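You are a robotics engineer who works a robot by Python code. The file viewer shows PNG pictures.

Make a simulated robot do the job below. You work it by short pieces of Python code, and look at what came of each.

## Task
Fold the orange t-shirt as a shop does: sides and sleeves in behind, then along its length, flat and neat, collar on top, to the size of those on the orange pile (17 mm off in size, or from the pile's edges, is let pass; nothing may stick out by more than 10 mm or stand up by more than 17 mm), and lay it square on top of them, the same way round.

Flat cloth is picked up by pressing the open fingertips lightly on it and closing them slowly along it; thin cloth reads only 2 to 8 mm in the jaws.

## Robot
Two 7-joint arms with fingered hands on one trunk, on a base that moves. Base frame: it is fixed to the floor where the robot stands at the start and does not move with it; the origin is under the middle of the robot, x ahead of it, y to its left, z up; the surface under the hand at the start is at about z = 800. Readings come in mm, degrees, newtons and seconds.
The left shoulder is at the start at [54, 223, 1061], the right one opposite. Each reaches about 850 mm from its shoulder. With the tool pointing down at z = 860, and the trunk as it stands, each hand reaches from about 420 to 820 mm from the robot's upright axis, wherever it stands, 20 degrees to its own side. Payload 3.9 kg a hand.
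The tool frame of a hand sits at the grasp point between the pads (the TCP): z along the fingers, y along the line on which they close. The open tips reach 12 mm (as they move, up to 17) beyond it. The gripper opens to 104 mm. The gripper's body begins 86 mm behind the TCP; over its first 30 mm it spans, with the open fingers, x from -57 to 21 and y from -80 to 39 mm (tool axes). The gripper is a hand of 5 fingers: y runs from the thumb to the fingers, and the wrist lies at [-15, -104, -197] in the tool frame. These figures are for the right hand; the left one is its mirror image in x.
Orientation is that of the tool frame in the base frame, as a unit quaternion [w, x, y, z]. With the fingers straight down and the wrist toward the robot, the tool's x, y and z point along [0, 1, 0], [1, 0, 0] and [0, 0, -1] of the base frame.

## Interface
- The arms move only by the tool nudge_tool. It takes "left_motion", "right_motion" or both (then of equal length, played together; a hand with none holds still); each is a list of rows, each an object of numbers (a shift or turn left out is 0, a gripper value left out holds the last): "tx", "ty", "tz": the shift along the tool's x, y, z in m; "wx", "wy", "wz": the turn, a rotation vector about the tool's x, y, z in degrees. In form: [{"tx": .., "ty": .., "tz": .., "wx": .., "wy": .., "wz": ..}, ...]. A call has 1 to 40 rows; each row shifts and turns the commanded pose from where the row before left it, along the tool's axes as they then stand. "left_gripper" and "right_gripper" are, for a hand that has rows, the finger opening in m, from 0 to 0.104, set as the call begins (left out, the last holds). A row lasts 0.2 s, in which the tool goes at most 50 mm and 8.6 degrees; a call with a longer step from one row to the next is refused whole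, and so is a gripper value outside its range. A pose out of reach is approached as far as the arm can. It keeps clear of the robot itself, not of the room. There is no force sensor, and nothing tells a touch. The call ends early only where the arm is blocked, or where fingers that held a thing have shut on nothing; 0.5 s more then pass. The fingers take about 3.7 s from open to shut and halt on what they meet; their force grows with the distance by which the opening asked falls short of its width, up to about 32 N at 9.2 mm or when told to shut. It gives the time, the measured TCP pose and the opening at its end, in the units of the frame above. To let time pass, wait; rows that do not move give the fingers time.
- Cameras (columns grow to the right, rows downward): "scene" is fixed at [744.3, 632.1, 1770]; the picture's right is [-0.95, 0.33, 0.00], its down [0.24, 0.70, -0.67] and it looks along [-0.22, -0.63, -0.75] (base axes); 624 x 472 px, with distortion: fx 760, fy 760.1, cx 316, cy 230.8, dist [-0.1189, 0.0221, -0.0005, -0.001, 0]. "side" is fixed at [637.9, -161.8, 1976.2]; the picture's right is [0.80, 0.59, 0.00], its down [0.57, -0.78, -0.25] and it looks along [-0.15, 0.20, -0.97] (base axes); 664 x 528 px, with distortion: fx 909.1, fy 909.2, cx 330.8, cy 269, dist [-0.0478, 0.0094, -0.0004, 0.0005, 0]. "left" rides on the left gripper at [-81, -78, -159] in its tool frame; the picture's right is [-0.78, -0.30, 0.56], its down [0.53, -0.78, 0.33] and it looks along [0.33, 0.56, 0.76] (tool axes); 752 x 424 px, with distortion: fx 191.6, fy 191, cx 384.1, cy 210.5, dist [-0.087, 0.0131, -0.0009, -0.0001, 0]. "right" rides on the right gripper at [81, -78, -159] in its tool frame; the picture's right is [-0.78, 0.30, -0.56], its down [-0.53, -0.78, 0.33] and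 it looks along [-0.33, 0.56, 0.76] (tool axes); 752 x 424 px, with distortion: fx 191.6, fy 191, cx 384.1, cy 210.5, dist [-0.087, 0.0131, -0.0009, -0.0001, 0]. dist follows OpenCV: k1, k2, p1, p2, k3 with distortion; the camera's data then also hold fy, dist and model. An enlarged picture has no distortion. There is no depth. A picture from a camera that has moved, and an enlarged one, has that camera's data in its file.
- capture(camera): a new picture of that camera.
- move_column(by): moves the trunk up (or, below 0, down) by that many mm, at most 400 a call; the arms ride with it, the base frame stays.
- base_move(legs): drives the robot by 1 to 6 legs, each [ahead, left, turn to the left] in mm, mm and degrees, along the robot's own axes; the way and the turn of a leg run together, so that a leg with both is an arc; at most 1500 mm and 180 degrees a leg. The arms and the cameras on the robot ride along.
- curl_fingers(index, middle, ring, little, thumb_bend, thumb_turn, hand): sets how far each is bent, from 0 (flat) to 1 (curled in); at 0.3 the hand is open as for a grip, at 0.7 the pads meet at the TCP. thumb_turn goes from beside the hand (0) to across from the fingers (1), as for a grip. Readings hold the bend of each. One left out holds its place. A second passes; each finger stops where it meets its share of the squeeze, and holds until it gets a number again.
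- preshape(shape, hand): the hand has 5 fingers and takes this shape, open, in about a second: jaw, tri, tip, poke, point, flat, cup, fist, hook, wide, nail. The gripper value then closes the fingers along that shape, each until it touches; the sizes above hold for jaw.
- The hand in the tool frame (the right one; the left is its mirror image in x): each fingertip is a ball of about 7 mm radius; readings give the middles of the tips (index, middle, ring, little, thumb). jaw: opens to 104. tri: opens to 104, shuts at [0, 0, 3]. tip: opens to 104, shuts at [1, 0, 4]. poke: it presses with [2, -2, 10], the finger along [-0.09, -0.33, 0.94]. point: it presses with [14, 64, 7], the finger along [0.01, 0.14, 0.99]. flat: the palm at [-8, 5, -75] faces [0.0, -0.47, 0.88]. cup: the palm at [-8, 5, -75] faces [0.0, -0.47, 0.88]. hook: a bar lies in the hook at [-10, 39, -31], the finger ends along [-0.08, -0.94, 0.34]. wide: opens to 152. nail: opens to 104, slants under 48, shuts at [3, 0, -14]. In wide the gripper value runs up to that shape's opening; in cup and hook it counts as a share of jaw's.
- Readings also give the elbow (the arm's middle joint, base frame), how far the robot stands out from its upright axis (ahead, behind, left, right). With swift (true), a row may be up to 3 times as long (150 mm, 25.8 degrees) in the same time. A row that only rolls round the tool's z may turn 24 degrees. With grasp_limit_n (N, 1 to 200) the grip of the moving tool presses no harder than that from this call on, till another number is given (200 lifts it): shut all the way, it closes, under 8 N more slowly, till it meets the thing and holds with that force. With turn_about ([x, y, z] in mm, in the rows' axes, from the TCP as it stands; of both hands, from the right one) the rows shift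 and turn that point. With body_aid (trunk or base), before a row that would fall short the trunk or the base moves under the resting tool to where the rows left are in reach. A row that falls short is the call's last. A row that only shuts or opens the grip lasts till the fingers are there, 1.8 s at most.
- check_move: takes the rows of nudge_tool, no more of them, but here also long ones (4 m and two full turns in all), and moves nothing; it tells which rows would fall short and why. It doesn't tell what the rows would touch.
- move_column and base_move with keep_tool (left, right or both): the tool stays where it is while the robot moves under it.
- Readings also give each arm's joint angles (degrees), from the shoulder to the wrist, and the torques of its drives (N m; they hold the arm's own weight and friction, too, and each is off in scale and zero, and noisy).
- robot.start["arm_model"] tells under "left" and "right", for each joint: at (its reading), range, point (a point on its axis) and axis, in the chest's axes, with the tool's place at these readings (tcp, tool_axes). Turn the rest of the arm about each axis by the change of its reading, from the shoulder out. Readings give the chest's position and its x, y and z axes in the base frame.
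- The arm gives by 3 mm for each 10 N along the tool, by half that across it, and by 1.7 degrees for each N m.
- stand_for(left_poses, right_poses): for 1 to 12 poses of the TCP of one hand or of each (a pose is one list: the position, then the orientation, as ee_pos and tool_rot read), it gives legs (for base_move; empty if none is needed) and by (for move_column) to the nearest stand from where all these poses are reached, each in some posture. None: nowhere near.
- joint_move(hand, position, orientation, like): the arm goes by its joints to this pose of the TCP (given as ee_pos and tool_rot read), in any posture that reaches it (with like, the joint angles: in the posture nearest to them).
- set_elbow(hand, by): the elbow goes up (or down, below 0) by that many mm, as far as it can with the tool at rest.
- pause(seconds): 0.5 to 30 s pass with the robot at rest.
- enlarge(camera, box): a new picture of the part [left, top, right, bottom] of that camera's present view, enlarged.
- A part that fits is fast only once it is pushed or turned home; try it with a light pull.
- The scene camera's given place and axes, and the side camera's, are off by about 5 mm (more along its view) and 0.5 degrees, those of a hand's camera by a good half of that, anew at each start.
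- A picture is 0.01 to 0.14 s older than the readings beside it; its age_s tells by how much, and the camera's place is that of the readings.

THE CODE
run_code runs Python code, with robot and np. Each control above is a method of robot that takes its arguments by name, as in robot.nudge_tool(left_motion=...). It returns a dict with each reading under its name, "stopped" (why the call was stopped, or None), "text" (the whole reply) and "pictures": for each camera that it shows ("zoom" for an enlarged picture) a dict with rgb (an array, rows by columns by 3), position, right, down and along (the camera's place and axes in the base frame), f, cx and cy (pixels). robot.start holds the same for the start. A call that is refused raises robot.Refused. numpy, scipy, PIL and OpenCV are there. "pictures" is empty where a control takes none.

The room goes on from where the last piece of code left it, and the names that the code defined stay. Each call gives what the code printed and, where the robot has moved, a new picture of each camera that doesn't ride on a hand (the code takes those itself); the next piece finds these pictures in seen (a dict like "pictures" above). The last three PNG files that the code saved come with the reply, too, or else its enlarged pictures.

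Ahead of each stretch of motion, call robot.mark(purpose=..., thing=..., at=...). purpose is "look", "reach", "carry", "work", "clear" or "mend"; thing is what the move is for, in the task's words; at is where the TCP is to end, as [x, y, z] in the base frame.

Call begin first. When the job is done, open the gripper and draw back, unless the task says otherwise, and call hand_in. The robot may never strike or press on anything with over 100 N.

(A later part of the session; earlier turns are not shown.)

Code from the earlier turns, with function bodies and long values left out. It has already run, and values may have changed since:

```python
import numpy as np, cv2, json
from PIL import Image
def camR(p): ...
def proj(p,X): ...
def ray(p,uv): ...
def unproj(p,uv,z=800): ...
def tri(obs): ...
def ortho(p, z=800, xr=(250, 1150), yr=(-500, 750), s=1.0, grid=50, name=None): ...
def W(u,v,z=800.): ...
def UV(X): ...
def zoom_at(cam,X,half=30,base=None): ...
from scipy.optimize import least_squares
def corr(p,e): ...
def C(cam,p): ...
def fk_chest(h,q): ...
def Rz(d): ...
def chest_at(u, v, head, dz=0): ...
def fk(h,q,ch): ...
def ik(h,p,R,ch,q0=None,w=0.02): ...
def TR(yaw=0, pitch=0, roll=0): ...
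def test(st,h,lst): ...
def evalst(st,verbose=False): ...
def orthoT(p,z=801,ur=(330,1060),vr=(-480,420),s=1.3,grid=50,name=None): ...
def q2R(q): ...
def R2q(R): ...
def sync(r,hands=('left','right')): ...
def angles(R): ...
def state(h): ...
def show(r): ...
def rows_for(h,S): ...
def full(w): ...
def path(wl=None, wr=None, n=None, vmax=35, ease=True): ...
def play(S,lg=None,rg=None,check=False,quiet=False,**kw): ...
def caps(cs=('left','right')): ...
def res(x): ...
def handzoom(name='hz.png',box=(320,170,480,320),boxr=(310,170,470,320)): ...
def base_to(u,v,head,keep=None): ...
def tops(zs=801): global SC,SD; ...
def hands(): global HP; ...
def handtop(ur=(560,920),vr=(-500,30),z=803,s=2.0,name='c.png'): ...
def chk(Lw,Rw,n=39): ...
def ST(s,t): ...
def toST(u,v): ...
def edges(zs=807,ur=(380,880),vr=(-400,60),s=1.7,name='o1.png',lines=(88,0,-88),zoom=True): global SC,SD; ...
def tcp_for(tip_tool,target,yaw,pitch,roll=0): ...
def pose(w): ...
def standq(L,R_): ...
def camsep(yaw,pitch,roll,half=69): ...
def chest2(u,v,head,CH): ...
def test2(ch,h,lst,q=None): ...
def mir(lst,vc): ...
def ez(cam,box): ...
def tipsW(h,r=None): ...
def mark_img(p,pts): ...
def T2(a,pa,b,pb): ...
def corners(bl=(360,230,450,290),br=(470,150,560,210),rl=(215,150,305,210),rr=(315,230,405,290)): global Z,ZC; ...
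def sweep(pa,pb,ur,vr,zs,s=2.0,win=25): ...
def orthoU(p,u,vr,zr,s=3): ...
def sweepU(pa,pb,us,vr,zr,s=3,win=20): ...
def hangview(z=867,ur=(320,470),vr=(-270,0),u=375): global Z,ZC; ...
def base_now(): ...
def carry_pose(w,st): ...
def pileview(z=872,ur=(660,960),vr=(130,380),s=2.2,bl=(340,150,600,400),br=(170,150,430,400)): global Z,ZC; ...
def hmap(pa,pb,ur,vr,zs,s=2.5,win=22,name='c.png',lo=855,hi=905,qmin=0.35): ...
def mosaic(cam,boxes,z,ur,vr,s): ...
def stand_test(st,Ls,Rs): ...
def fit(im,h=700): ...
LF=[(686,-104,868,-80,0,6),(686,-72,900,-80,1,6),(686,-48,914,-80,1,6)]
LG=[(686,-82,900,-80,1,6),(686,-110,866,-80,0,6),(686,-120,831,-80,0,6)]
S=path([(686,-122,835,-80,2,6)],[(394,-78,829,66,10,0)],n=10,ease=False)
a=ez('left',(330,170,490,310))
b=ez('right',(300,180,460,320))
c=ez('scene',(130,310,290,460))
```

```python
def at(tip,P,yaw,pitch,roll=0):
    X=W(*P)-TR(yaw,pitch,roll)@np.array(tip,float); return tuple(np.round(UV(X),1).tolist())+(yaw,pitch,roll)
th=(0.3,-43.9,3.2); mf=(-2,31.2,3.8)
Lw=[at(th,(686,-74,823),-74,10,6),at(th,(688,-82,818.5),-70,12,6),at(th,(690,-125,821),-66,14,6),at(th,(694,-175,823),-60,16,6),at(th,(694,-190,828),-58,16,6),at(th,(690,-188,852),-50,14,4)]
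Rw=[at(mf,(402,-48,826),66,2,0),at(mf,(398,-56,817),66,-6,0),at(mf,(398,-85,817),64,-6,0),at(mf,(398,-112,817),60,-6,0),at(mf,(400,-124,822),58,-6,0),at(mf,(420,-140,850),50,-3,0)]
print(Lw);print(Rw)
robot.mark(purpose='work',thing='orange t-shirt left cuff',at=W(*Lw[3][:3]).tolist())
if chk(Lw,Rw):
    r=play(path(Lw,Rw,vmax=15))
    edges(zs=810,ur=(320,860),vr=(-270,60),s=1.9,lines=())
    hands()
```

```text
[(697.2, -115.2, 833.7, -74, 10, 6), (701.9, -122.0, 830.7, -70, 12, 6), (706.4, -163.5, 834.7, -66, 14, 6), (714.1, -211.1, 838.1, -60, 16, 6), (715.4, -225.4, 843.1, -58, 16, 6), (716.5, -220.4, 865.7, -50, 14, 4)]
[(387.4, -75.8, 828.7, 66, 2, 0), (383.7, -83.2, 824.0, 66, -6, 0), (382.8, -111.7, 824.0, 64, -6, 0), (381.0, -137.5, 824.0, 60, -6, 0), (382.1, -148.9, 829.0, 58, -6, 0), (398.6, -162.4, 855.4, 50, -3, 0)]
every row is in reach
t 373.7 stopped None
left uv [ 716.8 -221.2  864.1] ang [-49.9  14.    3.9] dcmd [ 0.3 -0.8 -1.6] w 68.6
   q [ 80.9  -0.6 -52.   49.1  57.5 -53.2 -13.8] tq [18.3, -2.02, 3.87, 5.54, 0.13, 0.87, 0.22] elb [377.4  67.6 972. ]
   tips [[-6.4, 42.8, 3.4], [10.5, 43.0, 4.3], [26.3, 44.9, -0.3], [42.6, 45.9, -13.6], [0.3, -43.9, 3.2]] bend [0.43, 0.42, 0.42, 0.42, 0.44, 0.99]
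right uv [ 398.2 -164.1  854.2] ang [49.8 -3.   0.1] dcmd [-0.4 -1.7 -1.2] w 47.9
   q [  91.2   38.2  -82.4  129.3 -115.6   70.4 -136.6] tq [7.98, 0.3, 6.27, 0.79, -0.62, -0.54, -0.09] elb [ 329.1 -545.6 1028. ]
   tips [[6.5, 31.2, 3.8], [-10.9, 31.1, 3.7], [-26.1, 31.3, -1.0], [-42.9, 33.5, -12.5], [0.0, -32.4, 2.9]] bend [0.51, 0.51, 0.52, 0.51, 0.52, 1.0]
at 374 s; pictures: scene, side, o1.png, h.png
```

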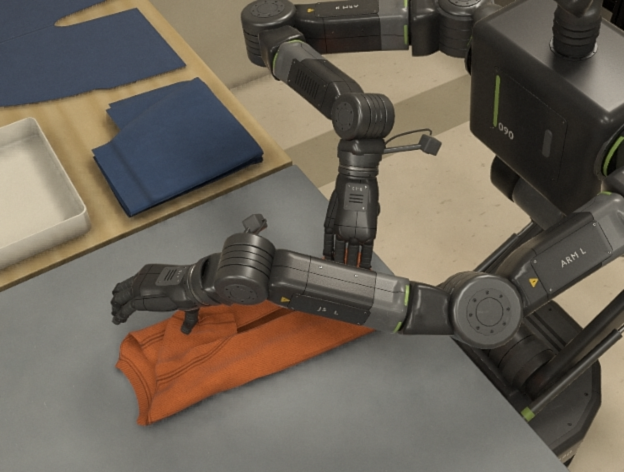

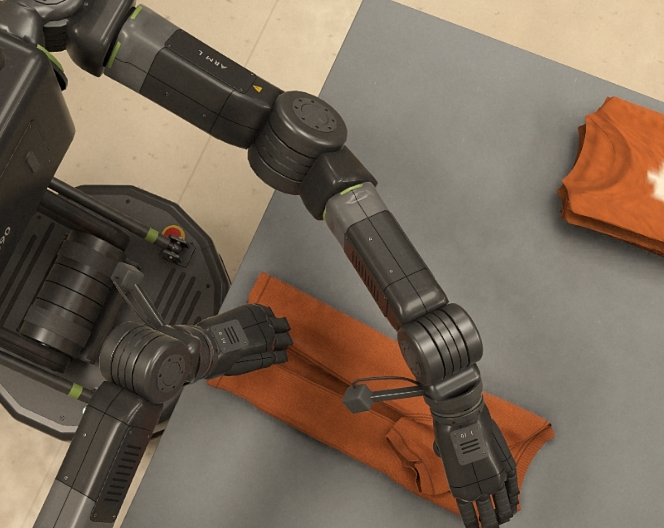

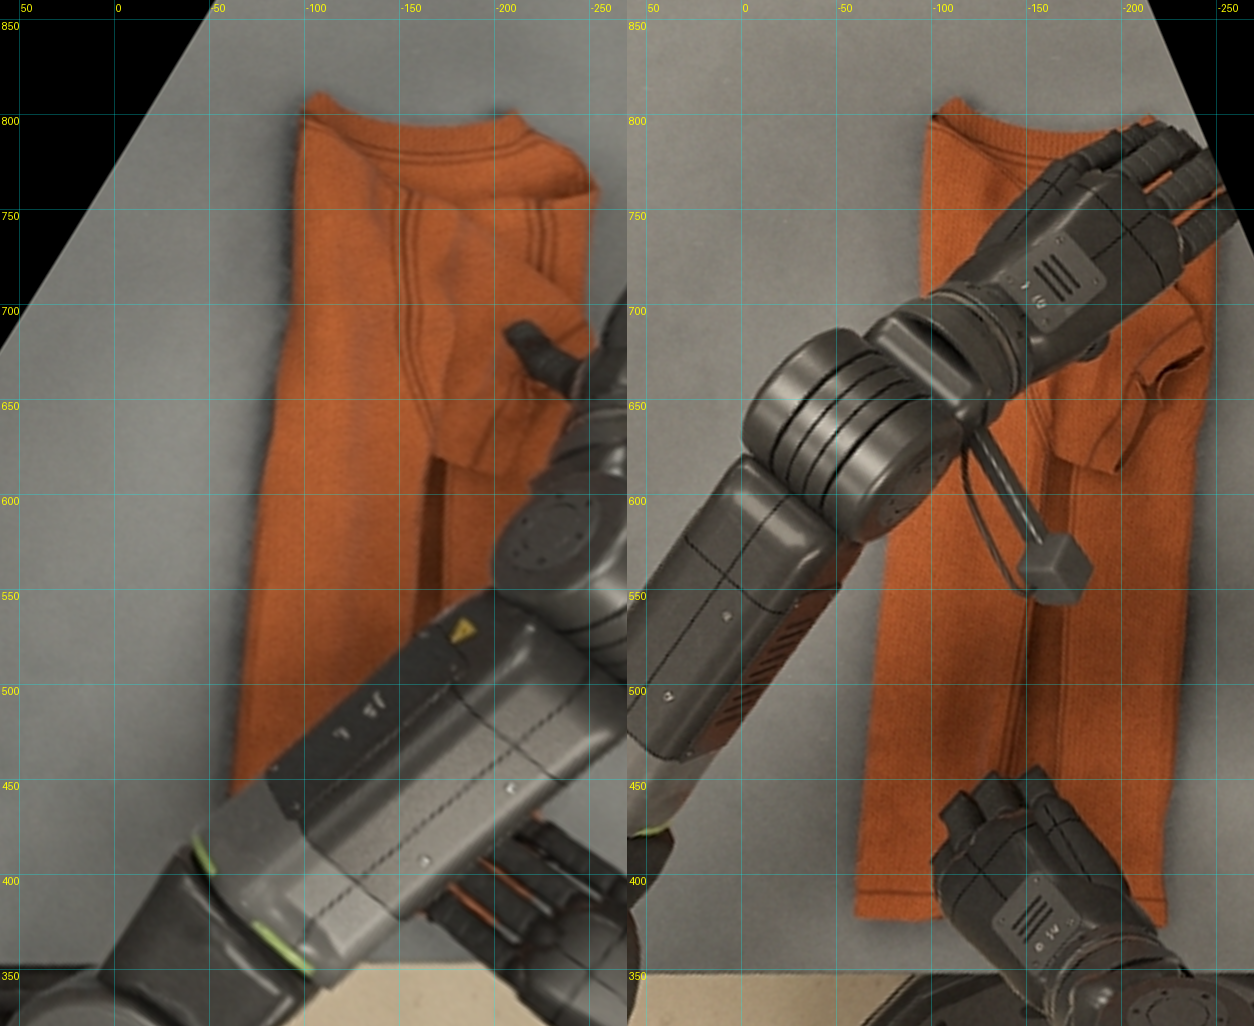

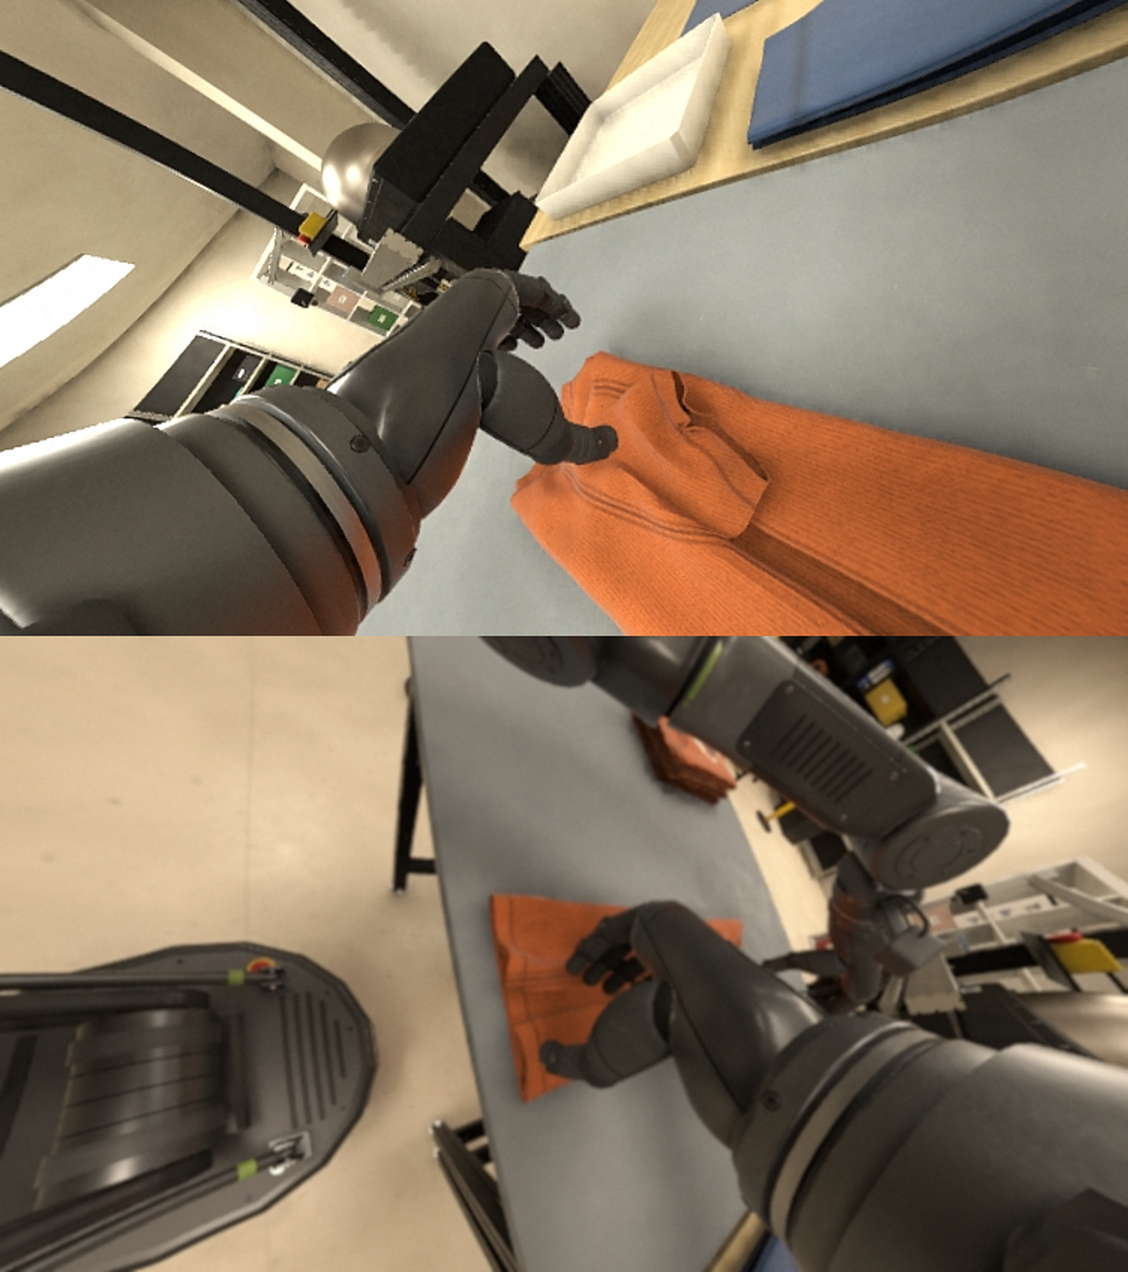

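```python
def two(h,F,T,roll,w=104):
    # pose with the middle fingertip over F=(u,v,z) and the thumb toward T; heights of both met
    sx=1 if h=='left' else -1; y=w/2+7.5
    m=np.array([11.*sx,y,4.]); t=np.array([0,-y,2.5])
    def f(x):
        R=TR(x[3],x[4],roll); p=W(*x[:3]); a=UV(p+R@m); b=UV(p+R@t)
        d=np.array(F[:2])-np.array(T[:2]); d=d/np.linalg.norm(d); e=a[:2]-b[:2]
        return np.r_[a-np.array(F),b[2]-T[2],e[0]*d[1]-e[1]*d[0]]
    s=least_squares(f,[(F[0]+T[0])/2,(F[1]+T[1])/2,F[2],0,0])
    return tuple(np.round(s.x,1).tolist())+(roll,)
up=lambda w,dz:(w[0],w[1],w[2]+dz)+tuple(w[3:])
La=two('left',(762,-130,810),(645,-116,810),-14); Ra=two('right',(750,-224,808),(632,-228,808),14)
Lb=two('left',(764,-60,810),(647,-64,810),-14); Rb=two('right',(752,-202,808),(634,-213,808),14)
print(La,Ra,Lb,Rb,sep='\n')
robot.mark(purpose='mend',thing='orange t-shirt left fold',at=W(*Lb[:3]).tolist())
Lw=[(712,-170,885,-35,8,-4),(706,-128,880,-16,2,-13),up(La,42)]
Rw=[(430,-215,880,36,0,5),(560,-240,890,16,0,12),up(Ra,42)]
print(chk(Lw+[La,Lb],Rw+[Ra,Rb]))
```

```text
(701.6, -127.3, 814.5, -11.8, 2.0, -14)
(689.6, -221.5, 812.5, 6.9, 2.0, 14)
(703.9, -66.6, 814.5, -3.0, 2.0, -14)
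(691.5, -203.1, 812.5, 10.3, 2.0, 14)
every row is in reach
True
at 374 s; pictures: scene, side
```

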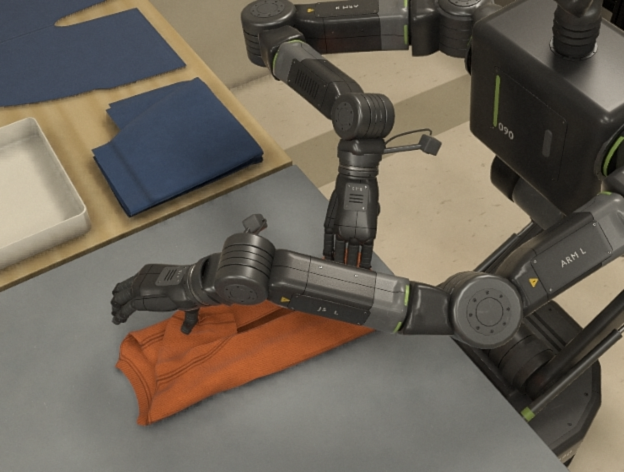

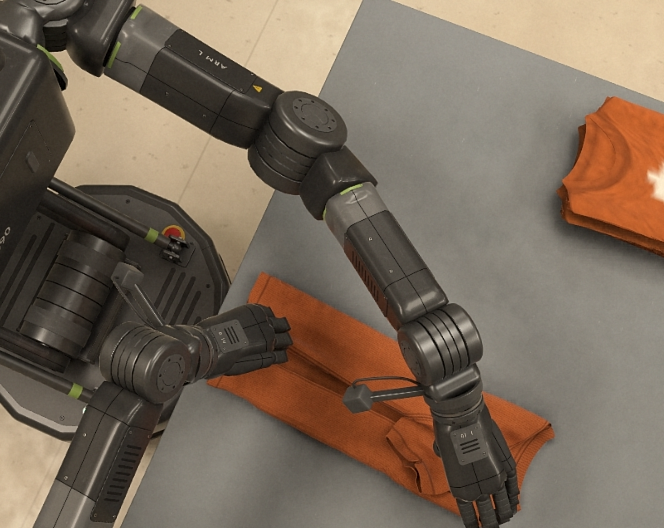

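```python
def camd(S):
    d=[]
    for a,b in zip(S['left'],S['right']):
        p=W(*a[:3])+TR(*a[3:])@np.array([-81,-78,-159.]); q=W(*b[:3])+TR(*b[3:])@np.array([81,-78,-159.]); d.append(np.linalg.norm(p-q))
    return np.round(d)
La=two('left',(762,-128,810),(645,-115,810),-17); Ra=two('right',(750,-224,808),(632,-228,808),17)
Lb=two('left',(764,-58,810),(647,-63,810),-15); Rb=two('right',(752,-202,808),(634,-213,808),17)
Lw=[(712,-170,885,-35,8,-6),(706,-125,880,-16,2,-16),up(La,42)]
Rw=[(430,-220,880,36,0,6),(560,-245,890,16,0,16),up(Ra,42)]
print(camd(path(Lw+[La,Lb],Rw+[Ra,Rb])))
if chk(Lw+[La,Lb],Rw+[Ra,Rb]) and camd(path(Lw+[La,Lb],Rw+[Ra,Rb])).min()>50:
    r=play(path(Lw,Rw,vmax=30),lg=104,rg=104)
    print(UV(tipsW('left')));print(UV(tipsW('right')))
    edges(zs=810,ur=(320,860),vr=(-300,30),s=1.9,lines=())
    hands()
```

```text
[284. 284. 281. 274. 263. 241. 215. 186. 154. 115.  82.  64.  63.  63.  75.  87.  91.]
every row is in reach
t 377.4 stopped None
left uv [ 701.6 -125.3  855.4] ang [-11.3   1.9 -16.9] dcmd [ 0.   0.3 -1.3] w 99.3
   q [ 76.7  11.3 -49.9  64.1  47.9 -67.2  33. ] tq [18.03, -2.04, 4.67, 4.86, -0.13, 0.95, 0.1] elb [367.9 136.6 951. ]
   tips [[-6.0, 57.9, 3.3], [11.3, 59.1, 5.2], [28.0, 59.1, 0.4], [43.6, 57.1, -19.7], [-0.1, -60.1, 1.2]] bend [0.31, 0.3, 0.3, 0.31, 0.15, 0.97]
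right uv [ 689.6 -223.   853.7] ang [ 7.1  2.  17.1] dcmd [ 0.  -1.2 -1. ] w 97.0
   q [  88.6   29.1  -77.1   74.2 -113.8   54.7 -134.5] tq [11.99, 0.49, 6.92, 2.08, -0.46, -0.86, -0.03] elb [ 353.  -500.8 1014. ]
   tips [[5.5, 56.4, 3.4], [-11.1, 59.1, 3.7], [-26.6, 60.1, -0.1], [-42.1, 56.3, -17.3], [0.0, -58.7, 2.1]] bend [0.31, 0.3, 0.3, 0.32, 0.35, 0.98]
[[ 757.1 -143.2  855.9]
 [ 761.6 -127.8  849.1]
 [ 765.  -110.8  848.9]
 [ 766.7  -89.9  863.5]
 [ 642.7 -114.   852.3]]
[[ 744.8 -209.8  854. ]
 [ 749.6 -225.1  849. ]
 [ 752.6 -240.8  848.1]
 [ 750.9 -261.   859.8]
 [ 631.4 -229.6  849.6]]
at 380 s; pictures: scene, side, o1.png, h.png
```

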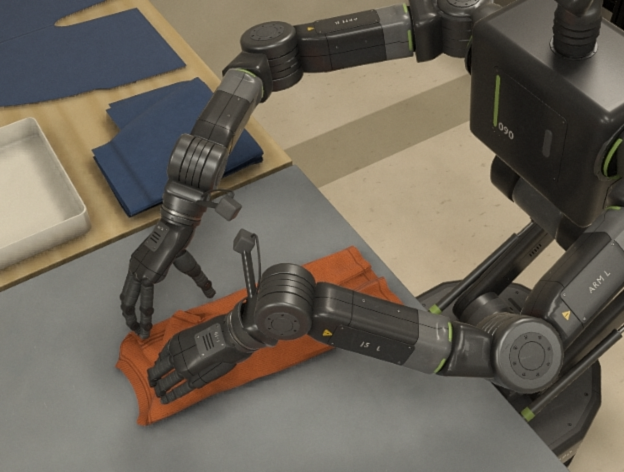

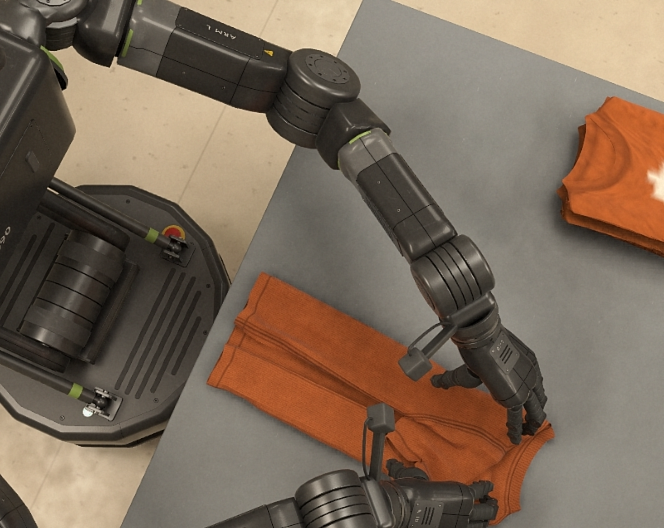

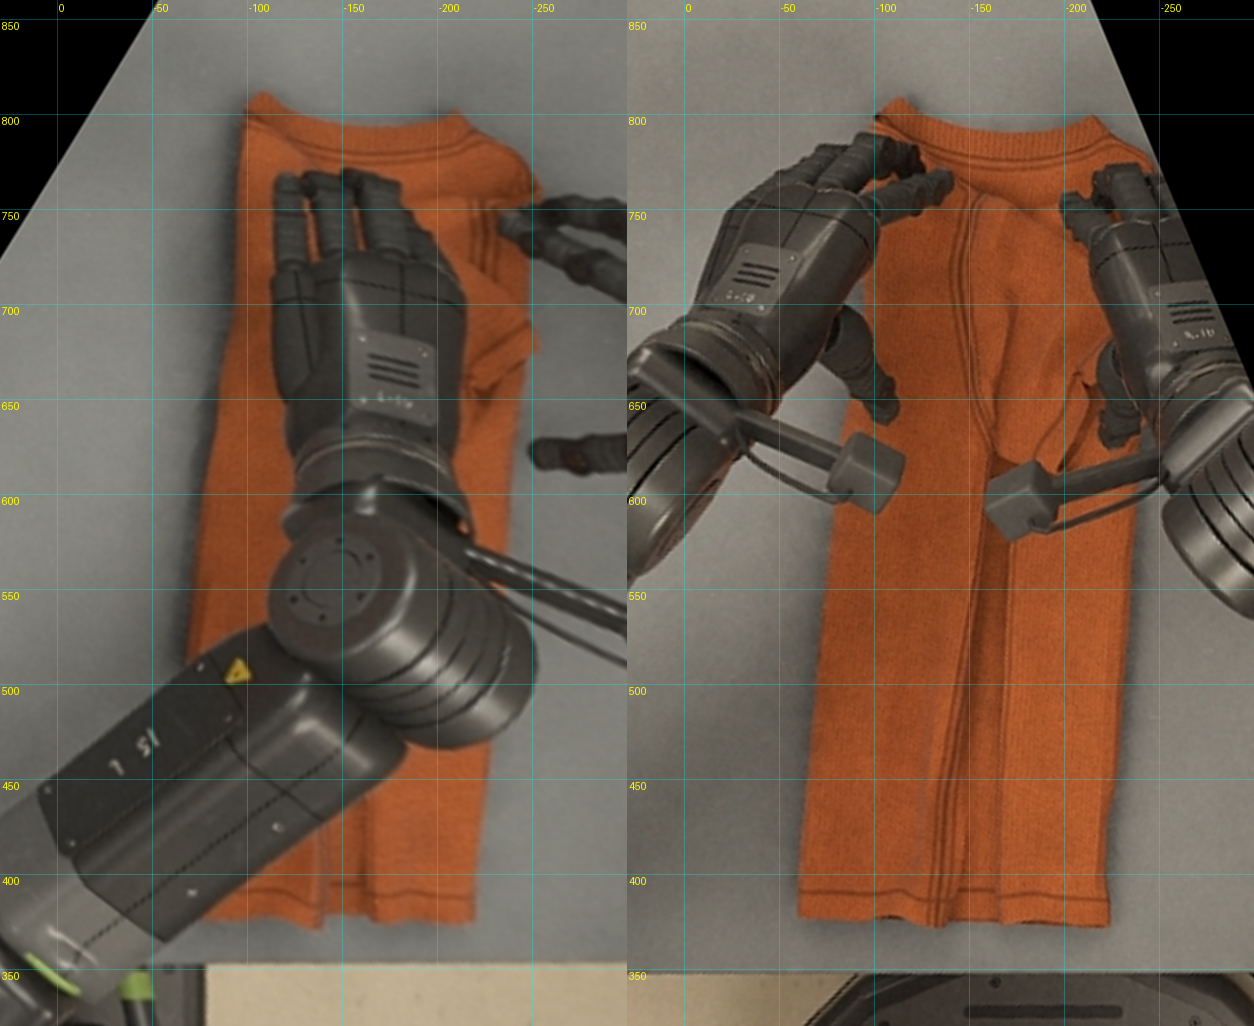

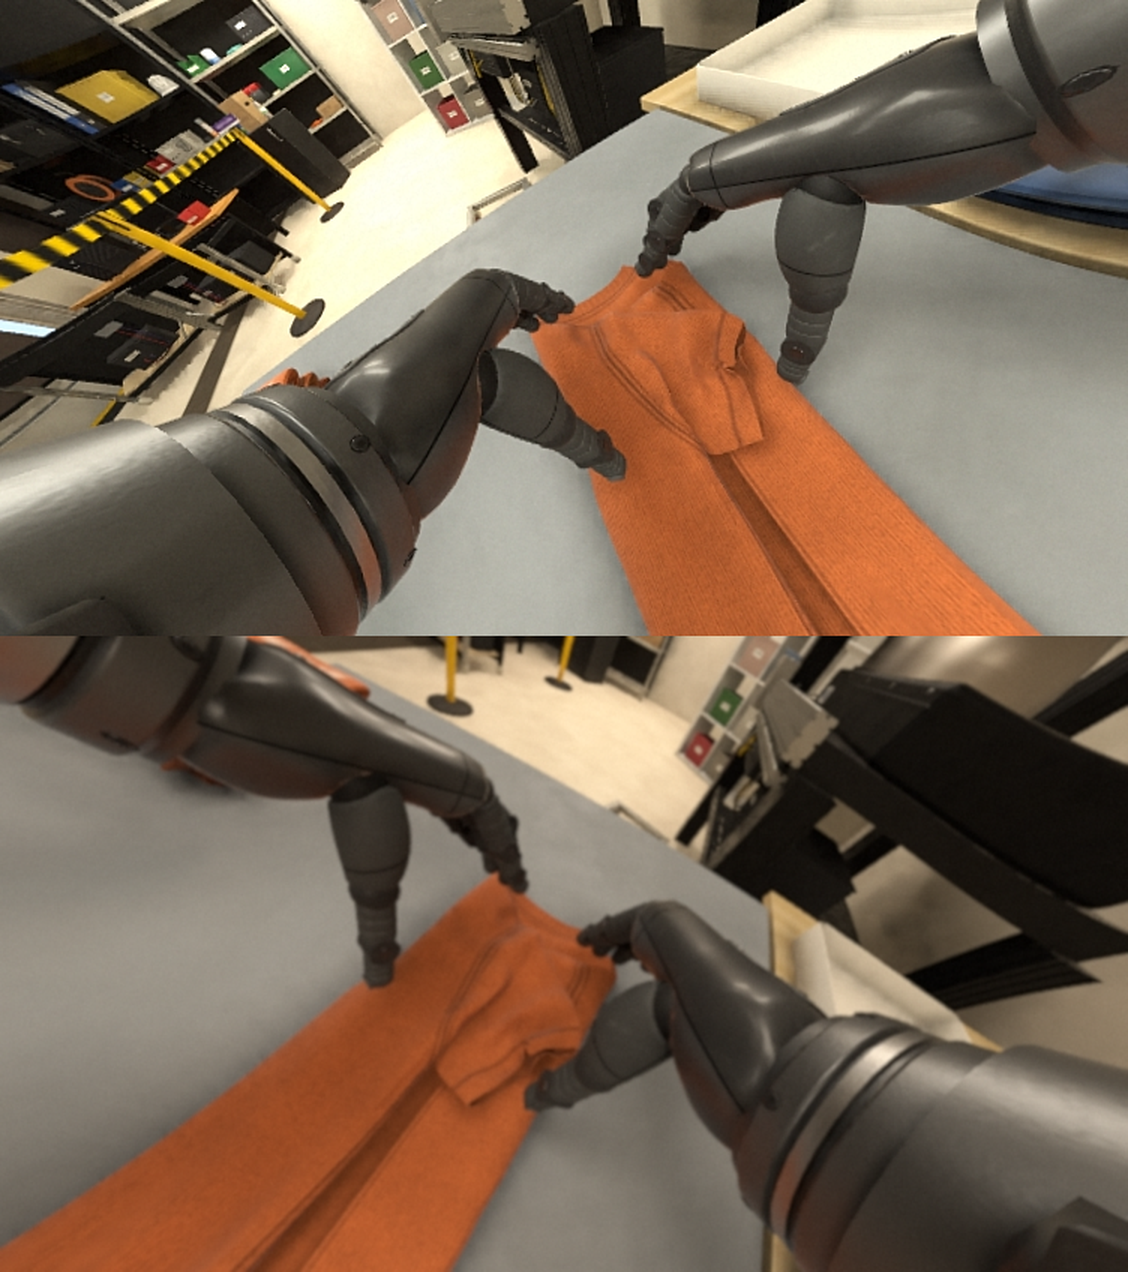

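```python
La=two('left',(762,-128,810),(645,-115,809.5),-17); Ra=two('right',(750,-223,808),(632,-226,808),17)
Lb=two('left',(764,-66,810),(647,-68,809.5),-15); Rb=two('right',(752,-202,808),(634,-212,808),17)
r=play(path([La],[Ra],n=6),quiet=True)
print(UV(tipsW('left'))[[1,2,4]]);print(UV(tipsW('right'))[[1,2,4]])
r=play(path([Lb],[Rb],n=9))
print(UV(tipsW('left'))[[1,2,4]]);print(UV(tipsW('right'))[[1,2,4]])
edges(zs=808,ur=(320,860),vr=(-300,30),s=1.9,lines=())
hands()
```

```text
[[ 761.5 -128.   810.2]
 [ 765.6 -111.2  810.6]
 [ 642.5 -114.   812. ]]
[[ 749.6 -223.5  811.6]
 [ 752.5 -239.2  810.7]
 [ 630.6 -226.7  811.9]]
t 386.6 stopped None
left uv [703.7 -71.9 814.1] ang [ -4.3   2.5 -15.4] dcmd [-0.1 -0.4 -0.2] w 100.0
   q [ 71.7  17.3 -50.9  68.8  42.7 -64.8  39.2] tq [15.51, 1.34, 4.33, 3.59, -0.65, 0.24, 0.11] elb [350.9 169.3 928. ]
   tips [[-6.0, 57.9, 3.3], [10.3, 58.8, 3.8], [27.4, 59.3, -0.7], [43.6, 57.1, -19.7], [1.3, -62.9, -1.6]] bend [0.31, 0.3, 0.3, 0.31, 0.0, 0.97]
right uv [ 691.9 -203.5  815.7] ang [ 9.7  2.8 16.9] dcmd [ 0.4 -0.7  3. ] w 95.0
   q [  85.4   26.1  -78.4   70.8 -115.3   49.8 -136.9] tq [9.05, -0.28, 3.86, 1.08, 0.12, 0.2, -0.12] elb [ 356.6 -485.3  995. ]
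   tips [[5.5, 56.4, 3.4], [-11.1, 59.1, 3.7], [-26.6, 60.1, -0.1], [-42.2, 56.8, -18.5], [1.3, -54.8, 2.6]] bend [0.31, 0.3, 0.3, 0.31, 0.38, 0.97]
[[763.2 -67.4 810.2]
 [765.  -49.8 810. ]
 [641.1 -65.5 812.6]]
[[ 752.  -202.8  811.8]
 [ 755.8 -218.4  811. ]
 [ 637.7 -210.8  810.9]]
at 390 s; pictures: scene, side, o1.png, h.png
```

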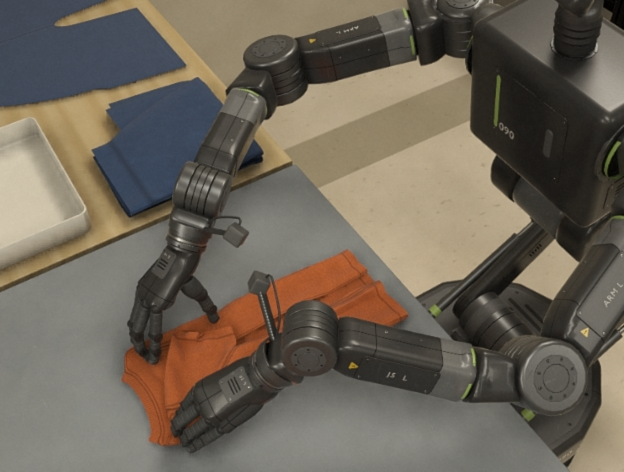

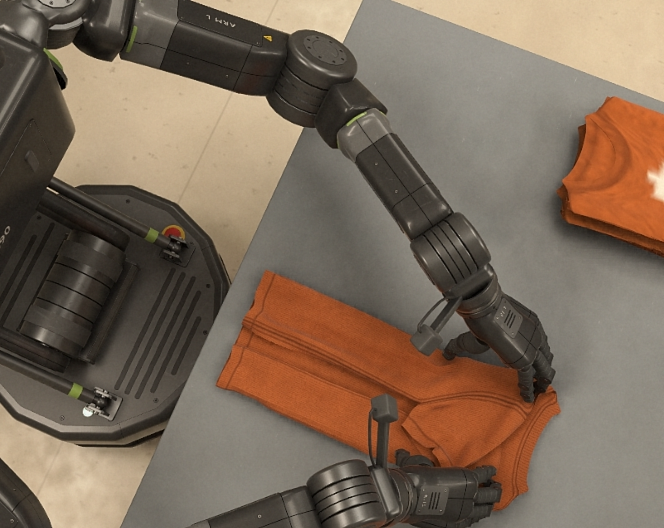

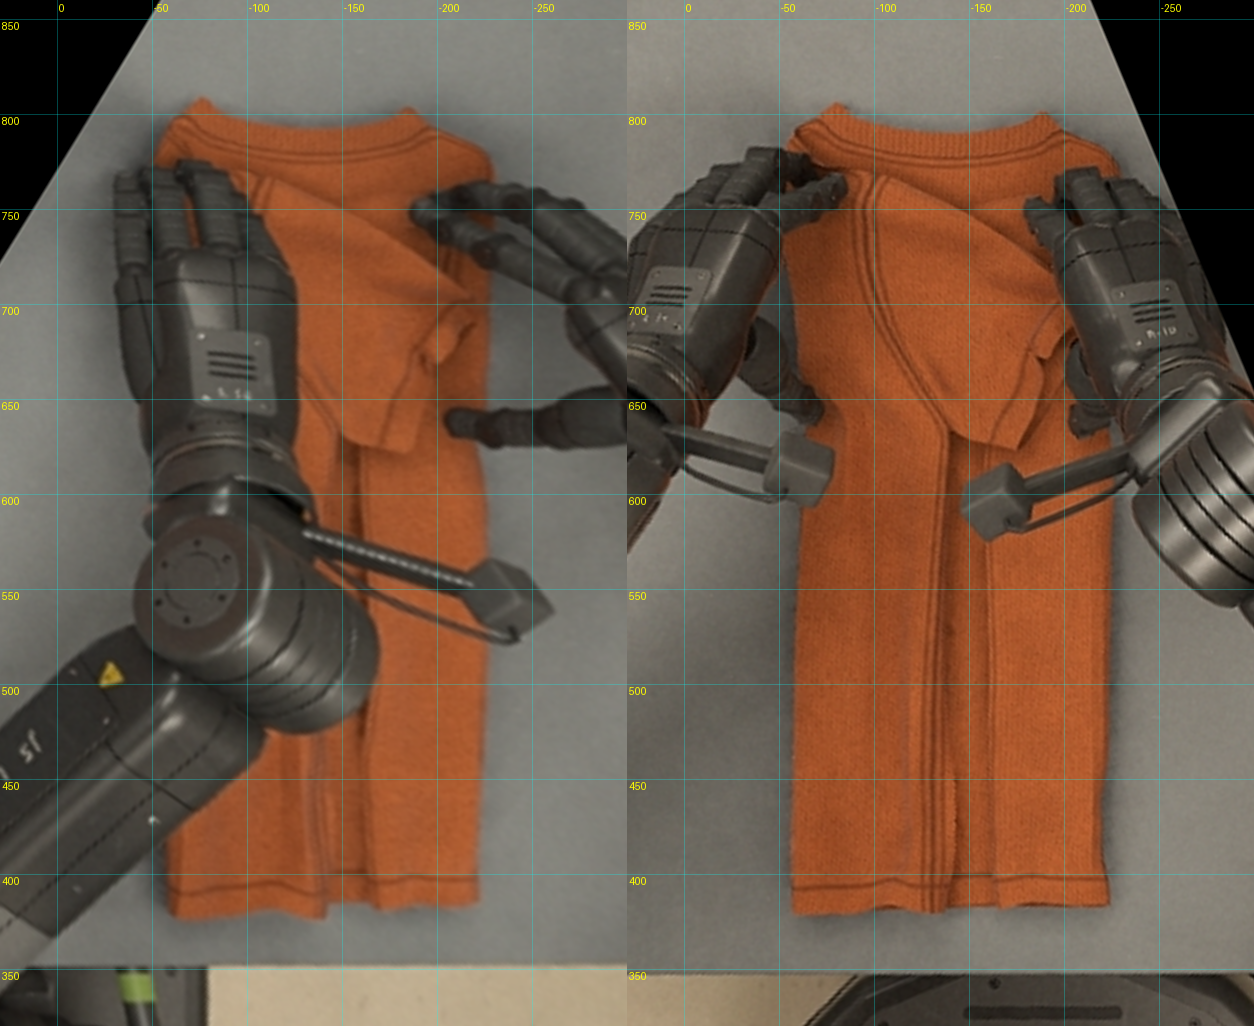

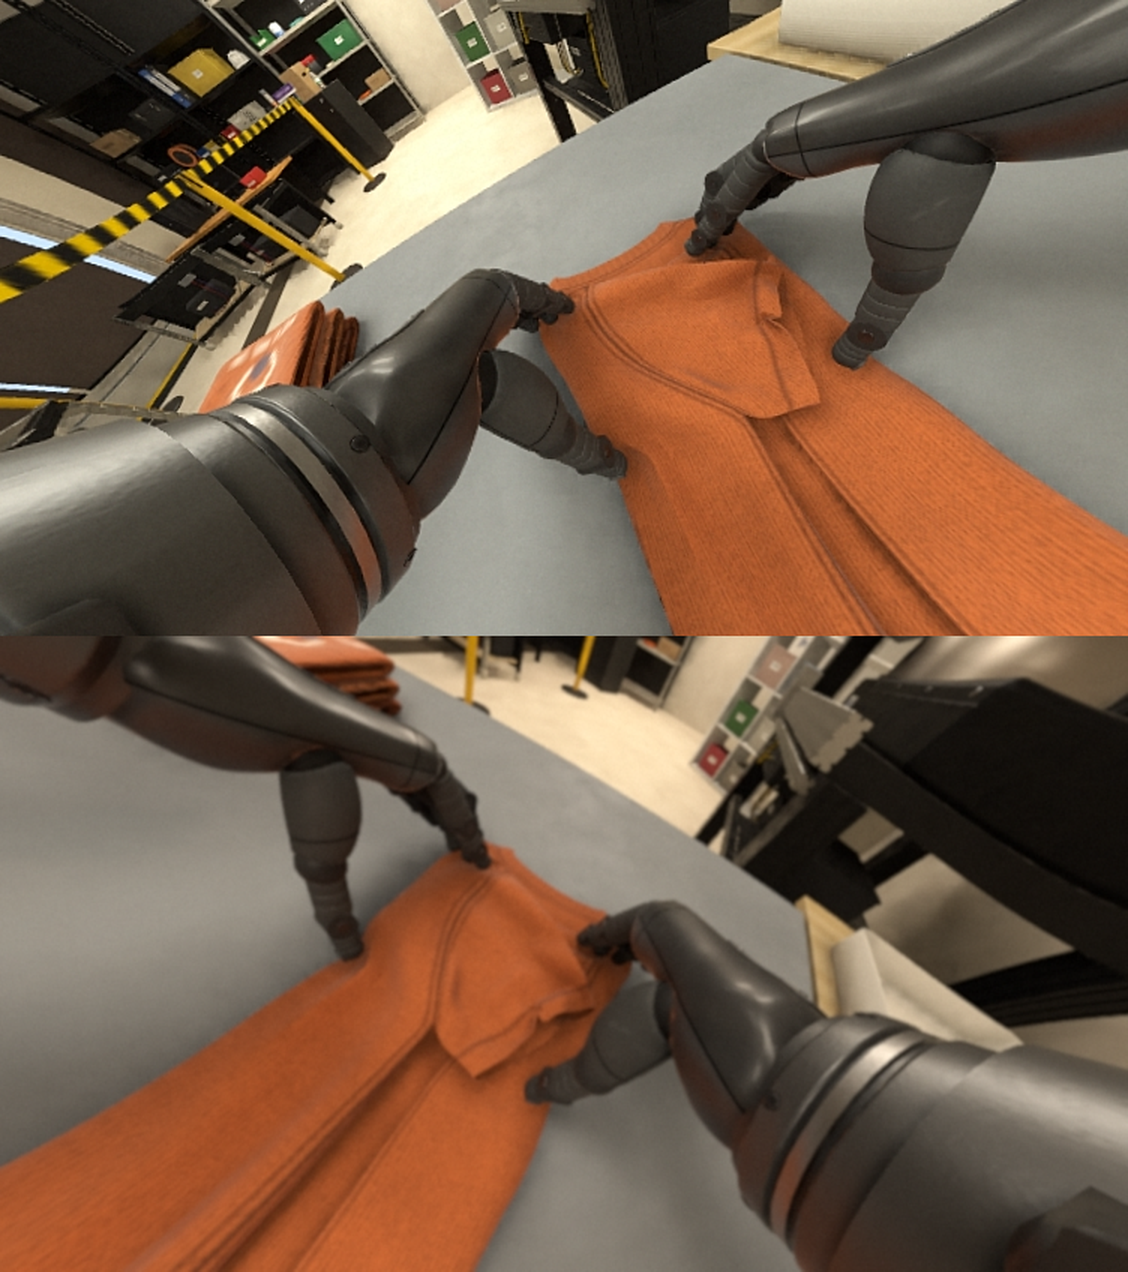

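```python
Lc=two('left',(578,-96,810),(460,-93,808.5),-17); Rc=two('right',(570,-200,808.5),(452,-202,808),17)
Ld=two('left',(578,-70,810),(460,-68,808.5),-17)
Lw=[up(Lb,30),(610,-85,862,-4,2,-17),up(Lc,30),Lc]; Rw=[up(Rb,30),(600,-203,860,8,2,17),up(Rc,30),Rc]
print(Lc,Rc,camd(path(Lw,Rw)))
robot.mark(purpose='mend',thing='orange t-shirt left fold',at=W(*Ld[:3]).tolist())
if chk(Lw+[Ld],Rw+[Rc]) and camd(path(Lw,Rw)).min()>50:
    r=play(path(Lw,Rw,vmax=24),quiet=True)
    print(UV(tipsW('left'))[[1,2,4]]);print(UV(tipsW('right'))[[1,2,4]])
    r=play(path([Ld],None,n=5))
    edges(zs=808,ur=(320,860),vr=(-300,30),s=1.9,lines=())
    hands()
```

```text
(517.6, -98.7, 814.0, -6.3, 3.0, -17) (509.6, -196.7, 813.0, 5.8, 2.5, 17) [85. 85. 85. 82. 78. 72. 63. 56. 55. 55. 55.]
every row is in reach
[[577.8 -95.4 811.5]
 [580.  -79.6 810.5]
 [457.7 -92.1 809.8]]
[[ 568.8 -200.7  811.1]
 [ 571.5 -216.4  810.3]
 [ 449.9 -202.8  811. ]]
t 395.6 stopped None
left uv [517.6 -74.6 814.7] ang [ -5.8   3.  -17.2] dcmd [ 0.  -1.3  0.7] w 96.7
   q [ 56.3  34.  -51.5 117.1  36.2 -78.9  62. ] tq [10.19, 2.94, 4.39, 2.85, -0.72, -0.13, -0.08] elb [278.1 257.3 881. ]
   tips [[-6.0, 57.9, 3.3], [11.0, 59.2, 4.1], [27.5, 60.3, 0.0], [43.6, 57.1, -19.7], [-0.2, -60.1, 0.5]] bend [0.31, 0.3, 0.3, 0.31, 0.35, 0.94]
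right uv [ 509.  -196.6  814.8] ang [ 6.   3.  17.1] dcmd [-0.6  0.1  1.8] w 99.0
   q [  80.    42.6  -81.   118.7 -138.    65.6  -99.6] tq [6.67, 1.45, 4.34, 1.2, -0.36, 0.1, -0.1] elb [ 302.7 -566.1  982. ]
   tips [[5.5, 56.4, 3.4], [-11.1, 59.1, 3.7], [-27.5, 60.1, 0.5], [-42.2, 56.8, -18.5], [0.2, -63.4, -1.3]] bend [0.31, 0.3, 0.3, 0.31, 0.0, 0.97]
at 399 s; pictures: scene, side, o1.png, h.png
```

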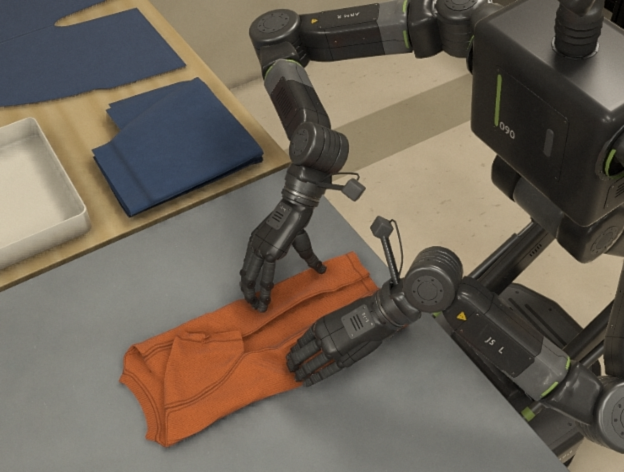

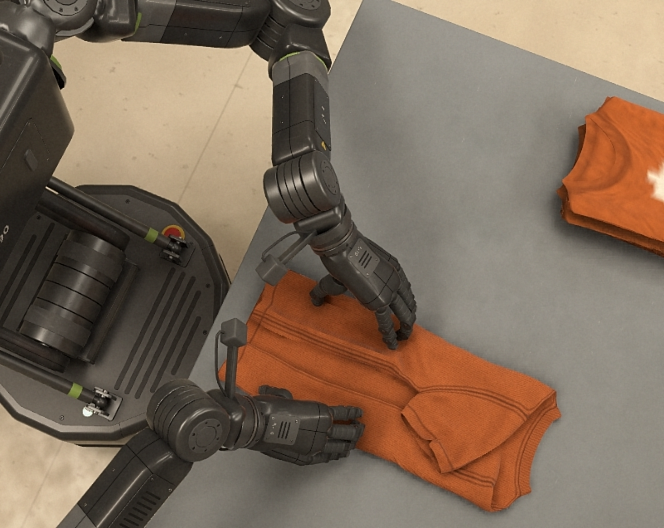

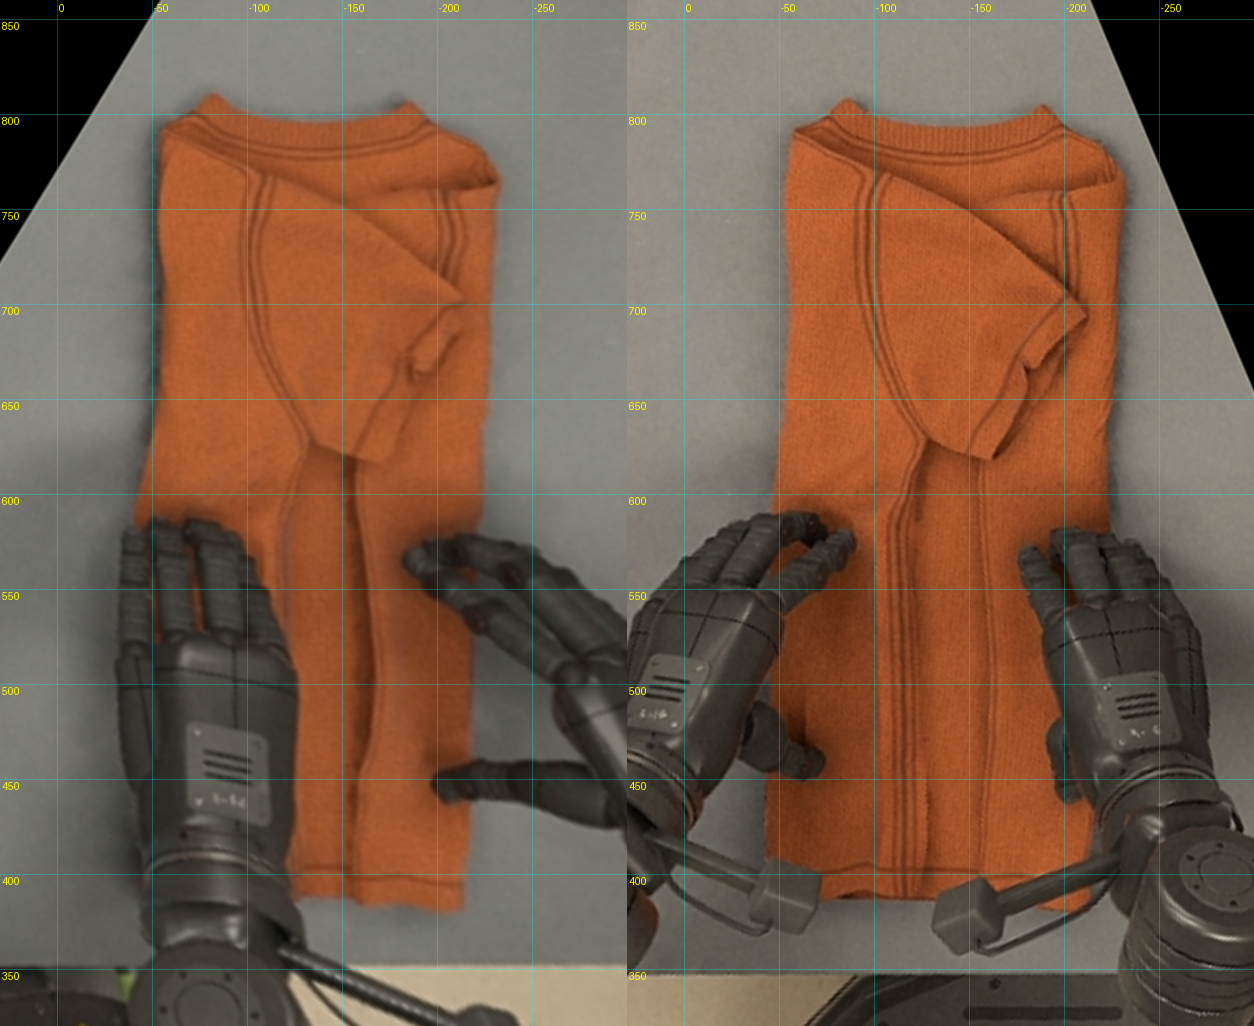

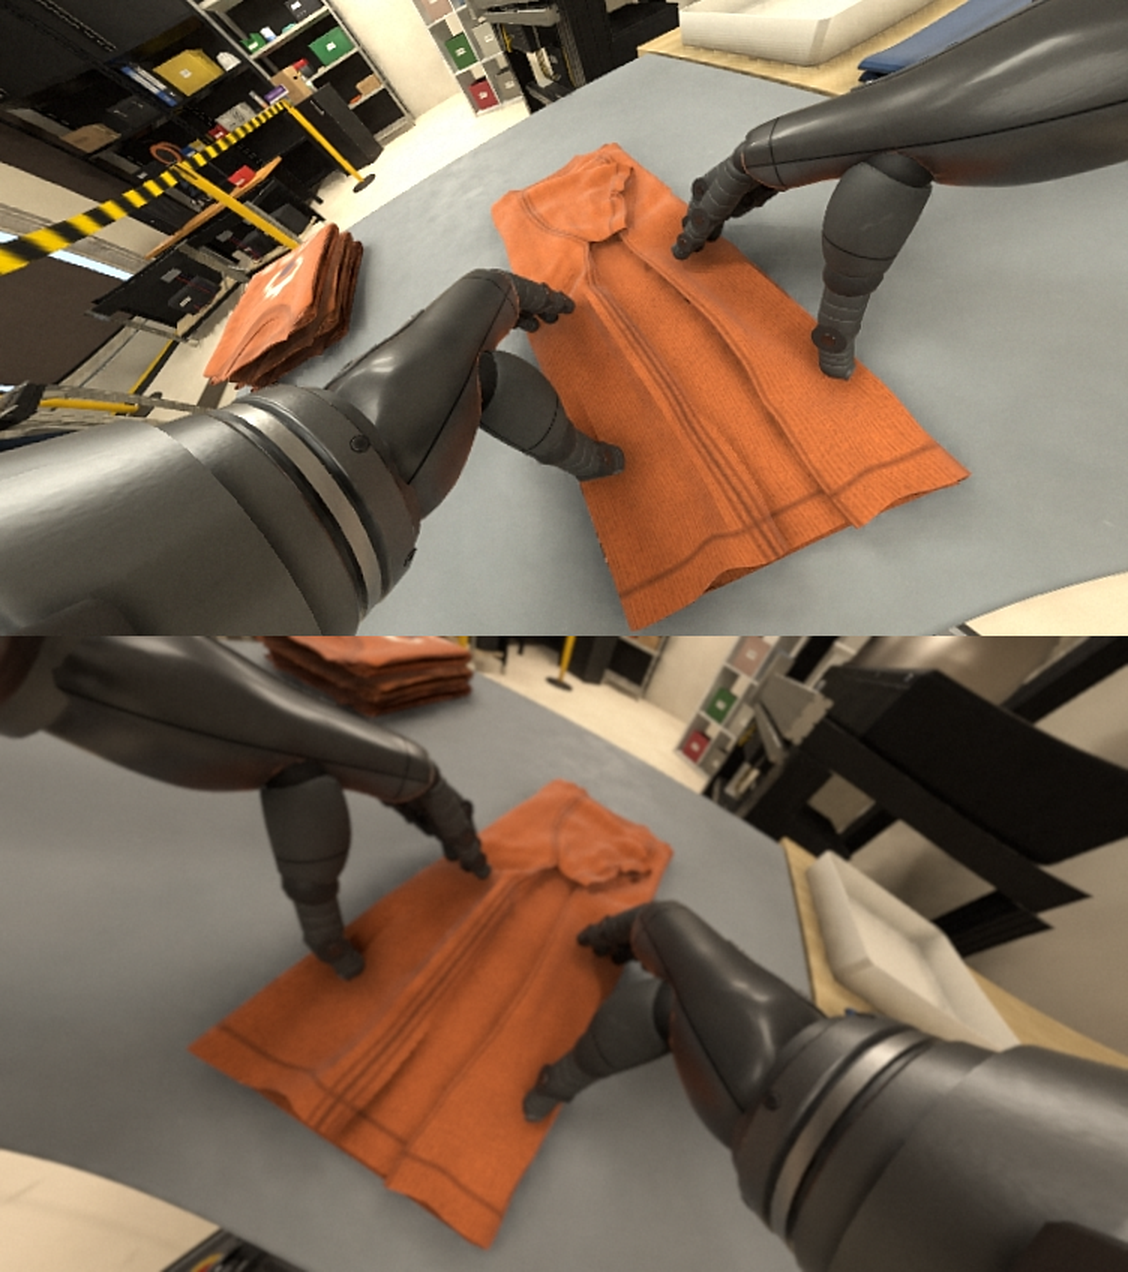

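```python
for yaw,roll,p in [(8,13,7),(12,11,6),(15,9,6),(20,7,5)]:
    Lw=[up(Ld,35),(402,-66,835,-yaw,p,-roll),(402,-66,812,-yaw,p,-roll)]
    Rw=[up(Rc,35),(398,-191,835,yaw,p,roll),(398,-191,812,yaw,p,roll)]
    print(yaw,roll,camd(path(Lw,Rw)).min()); chk(Lw,Rw,n=15)
a=C('left',ez('left',(380,240,680,424))); b=C('right',ez('right',(100,220,400,424)))
Image.fromarray(np.vstack([np.array(orthoT(p,z=806,ur=(360,480),vr=(-240,-20),s=4,grid=20)) for p in (a,b)])).save('c.png')
```

```text
8 13 67.0
every row is in reach
12 11 69.0
every row is in reach
15 9 68.0
every row is in reach
20 7 73.0
every row is in reach
at 403 s; pictures: scene, side, c.png
```

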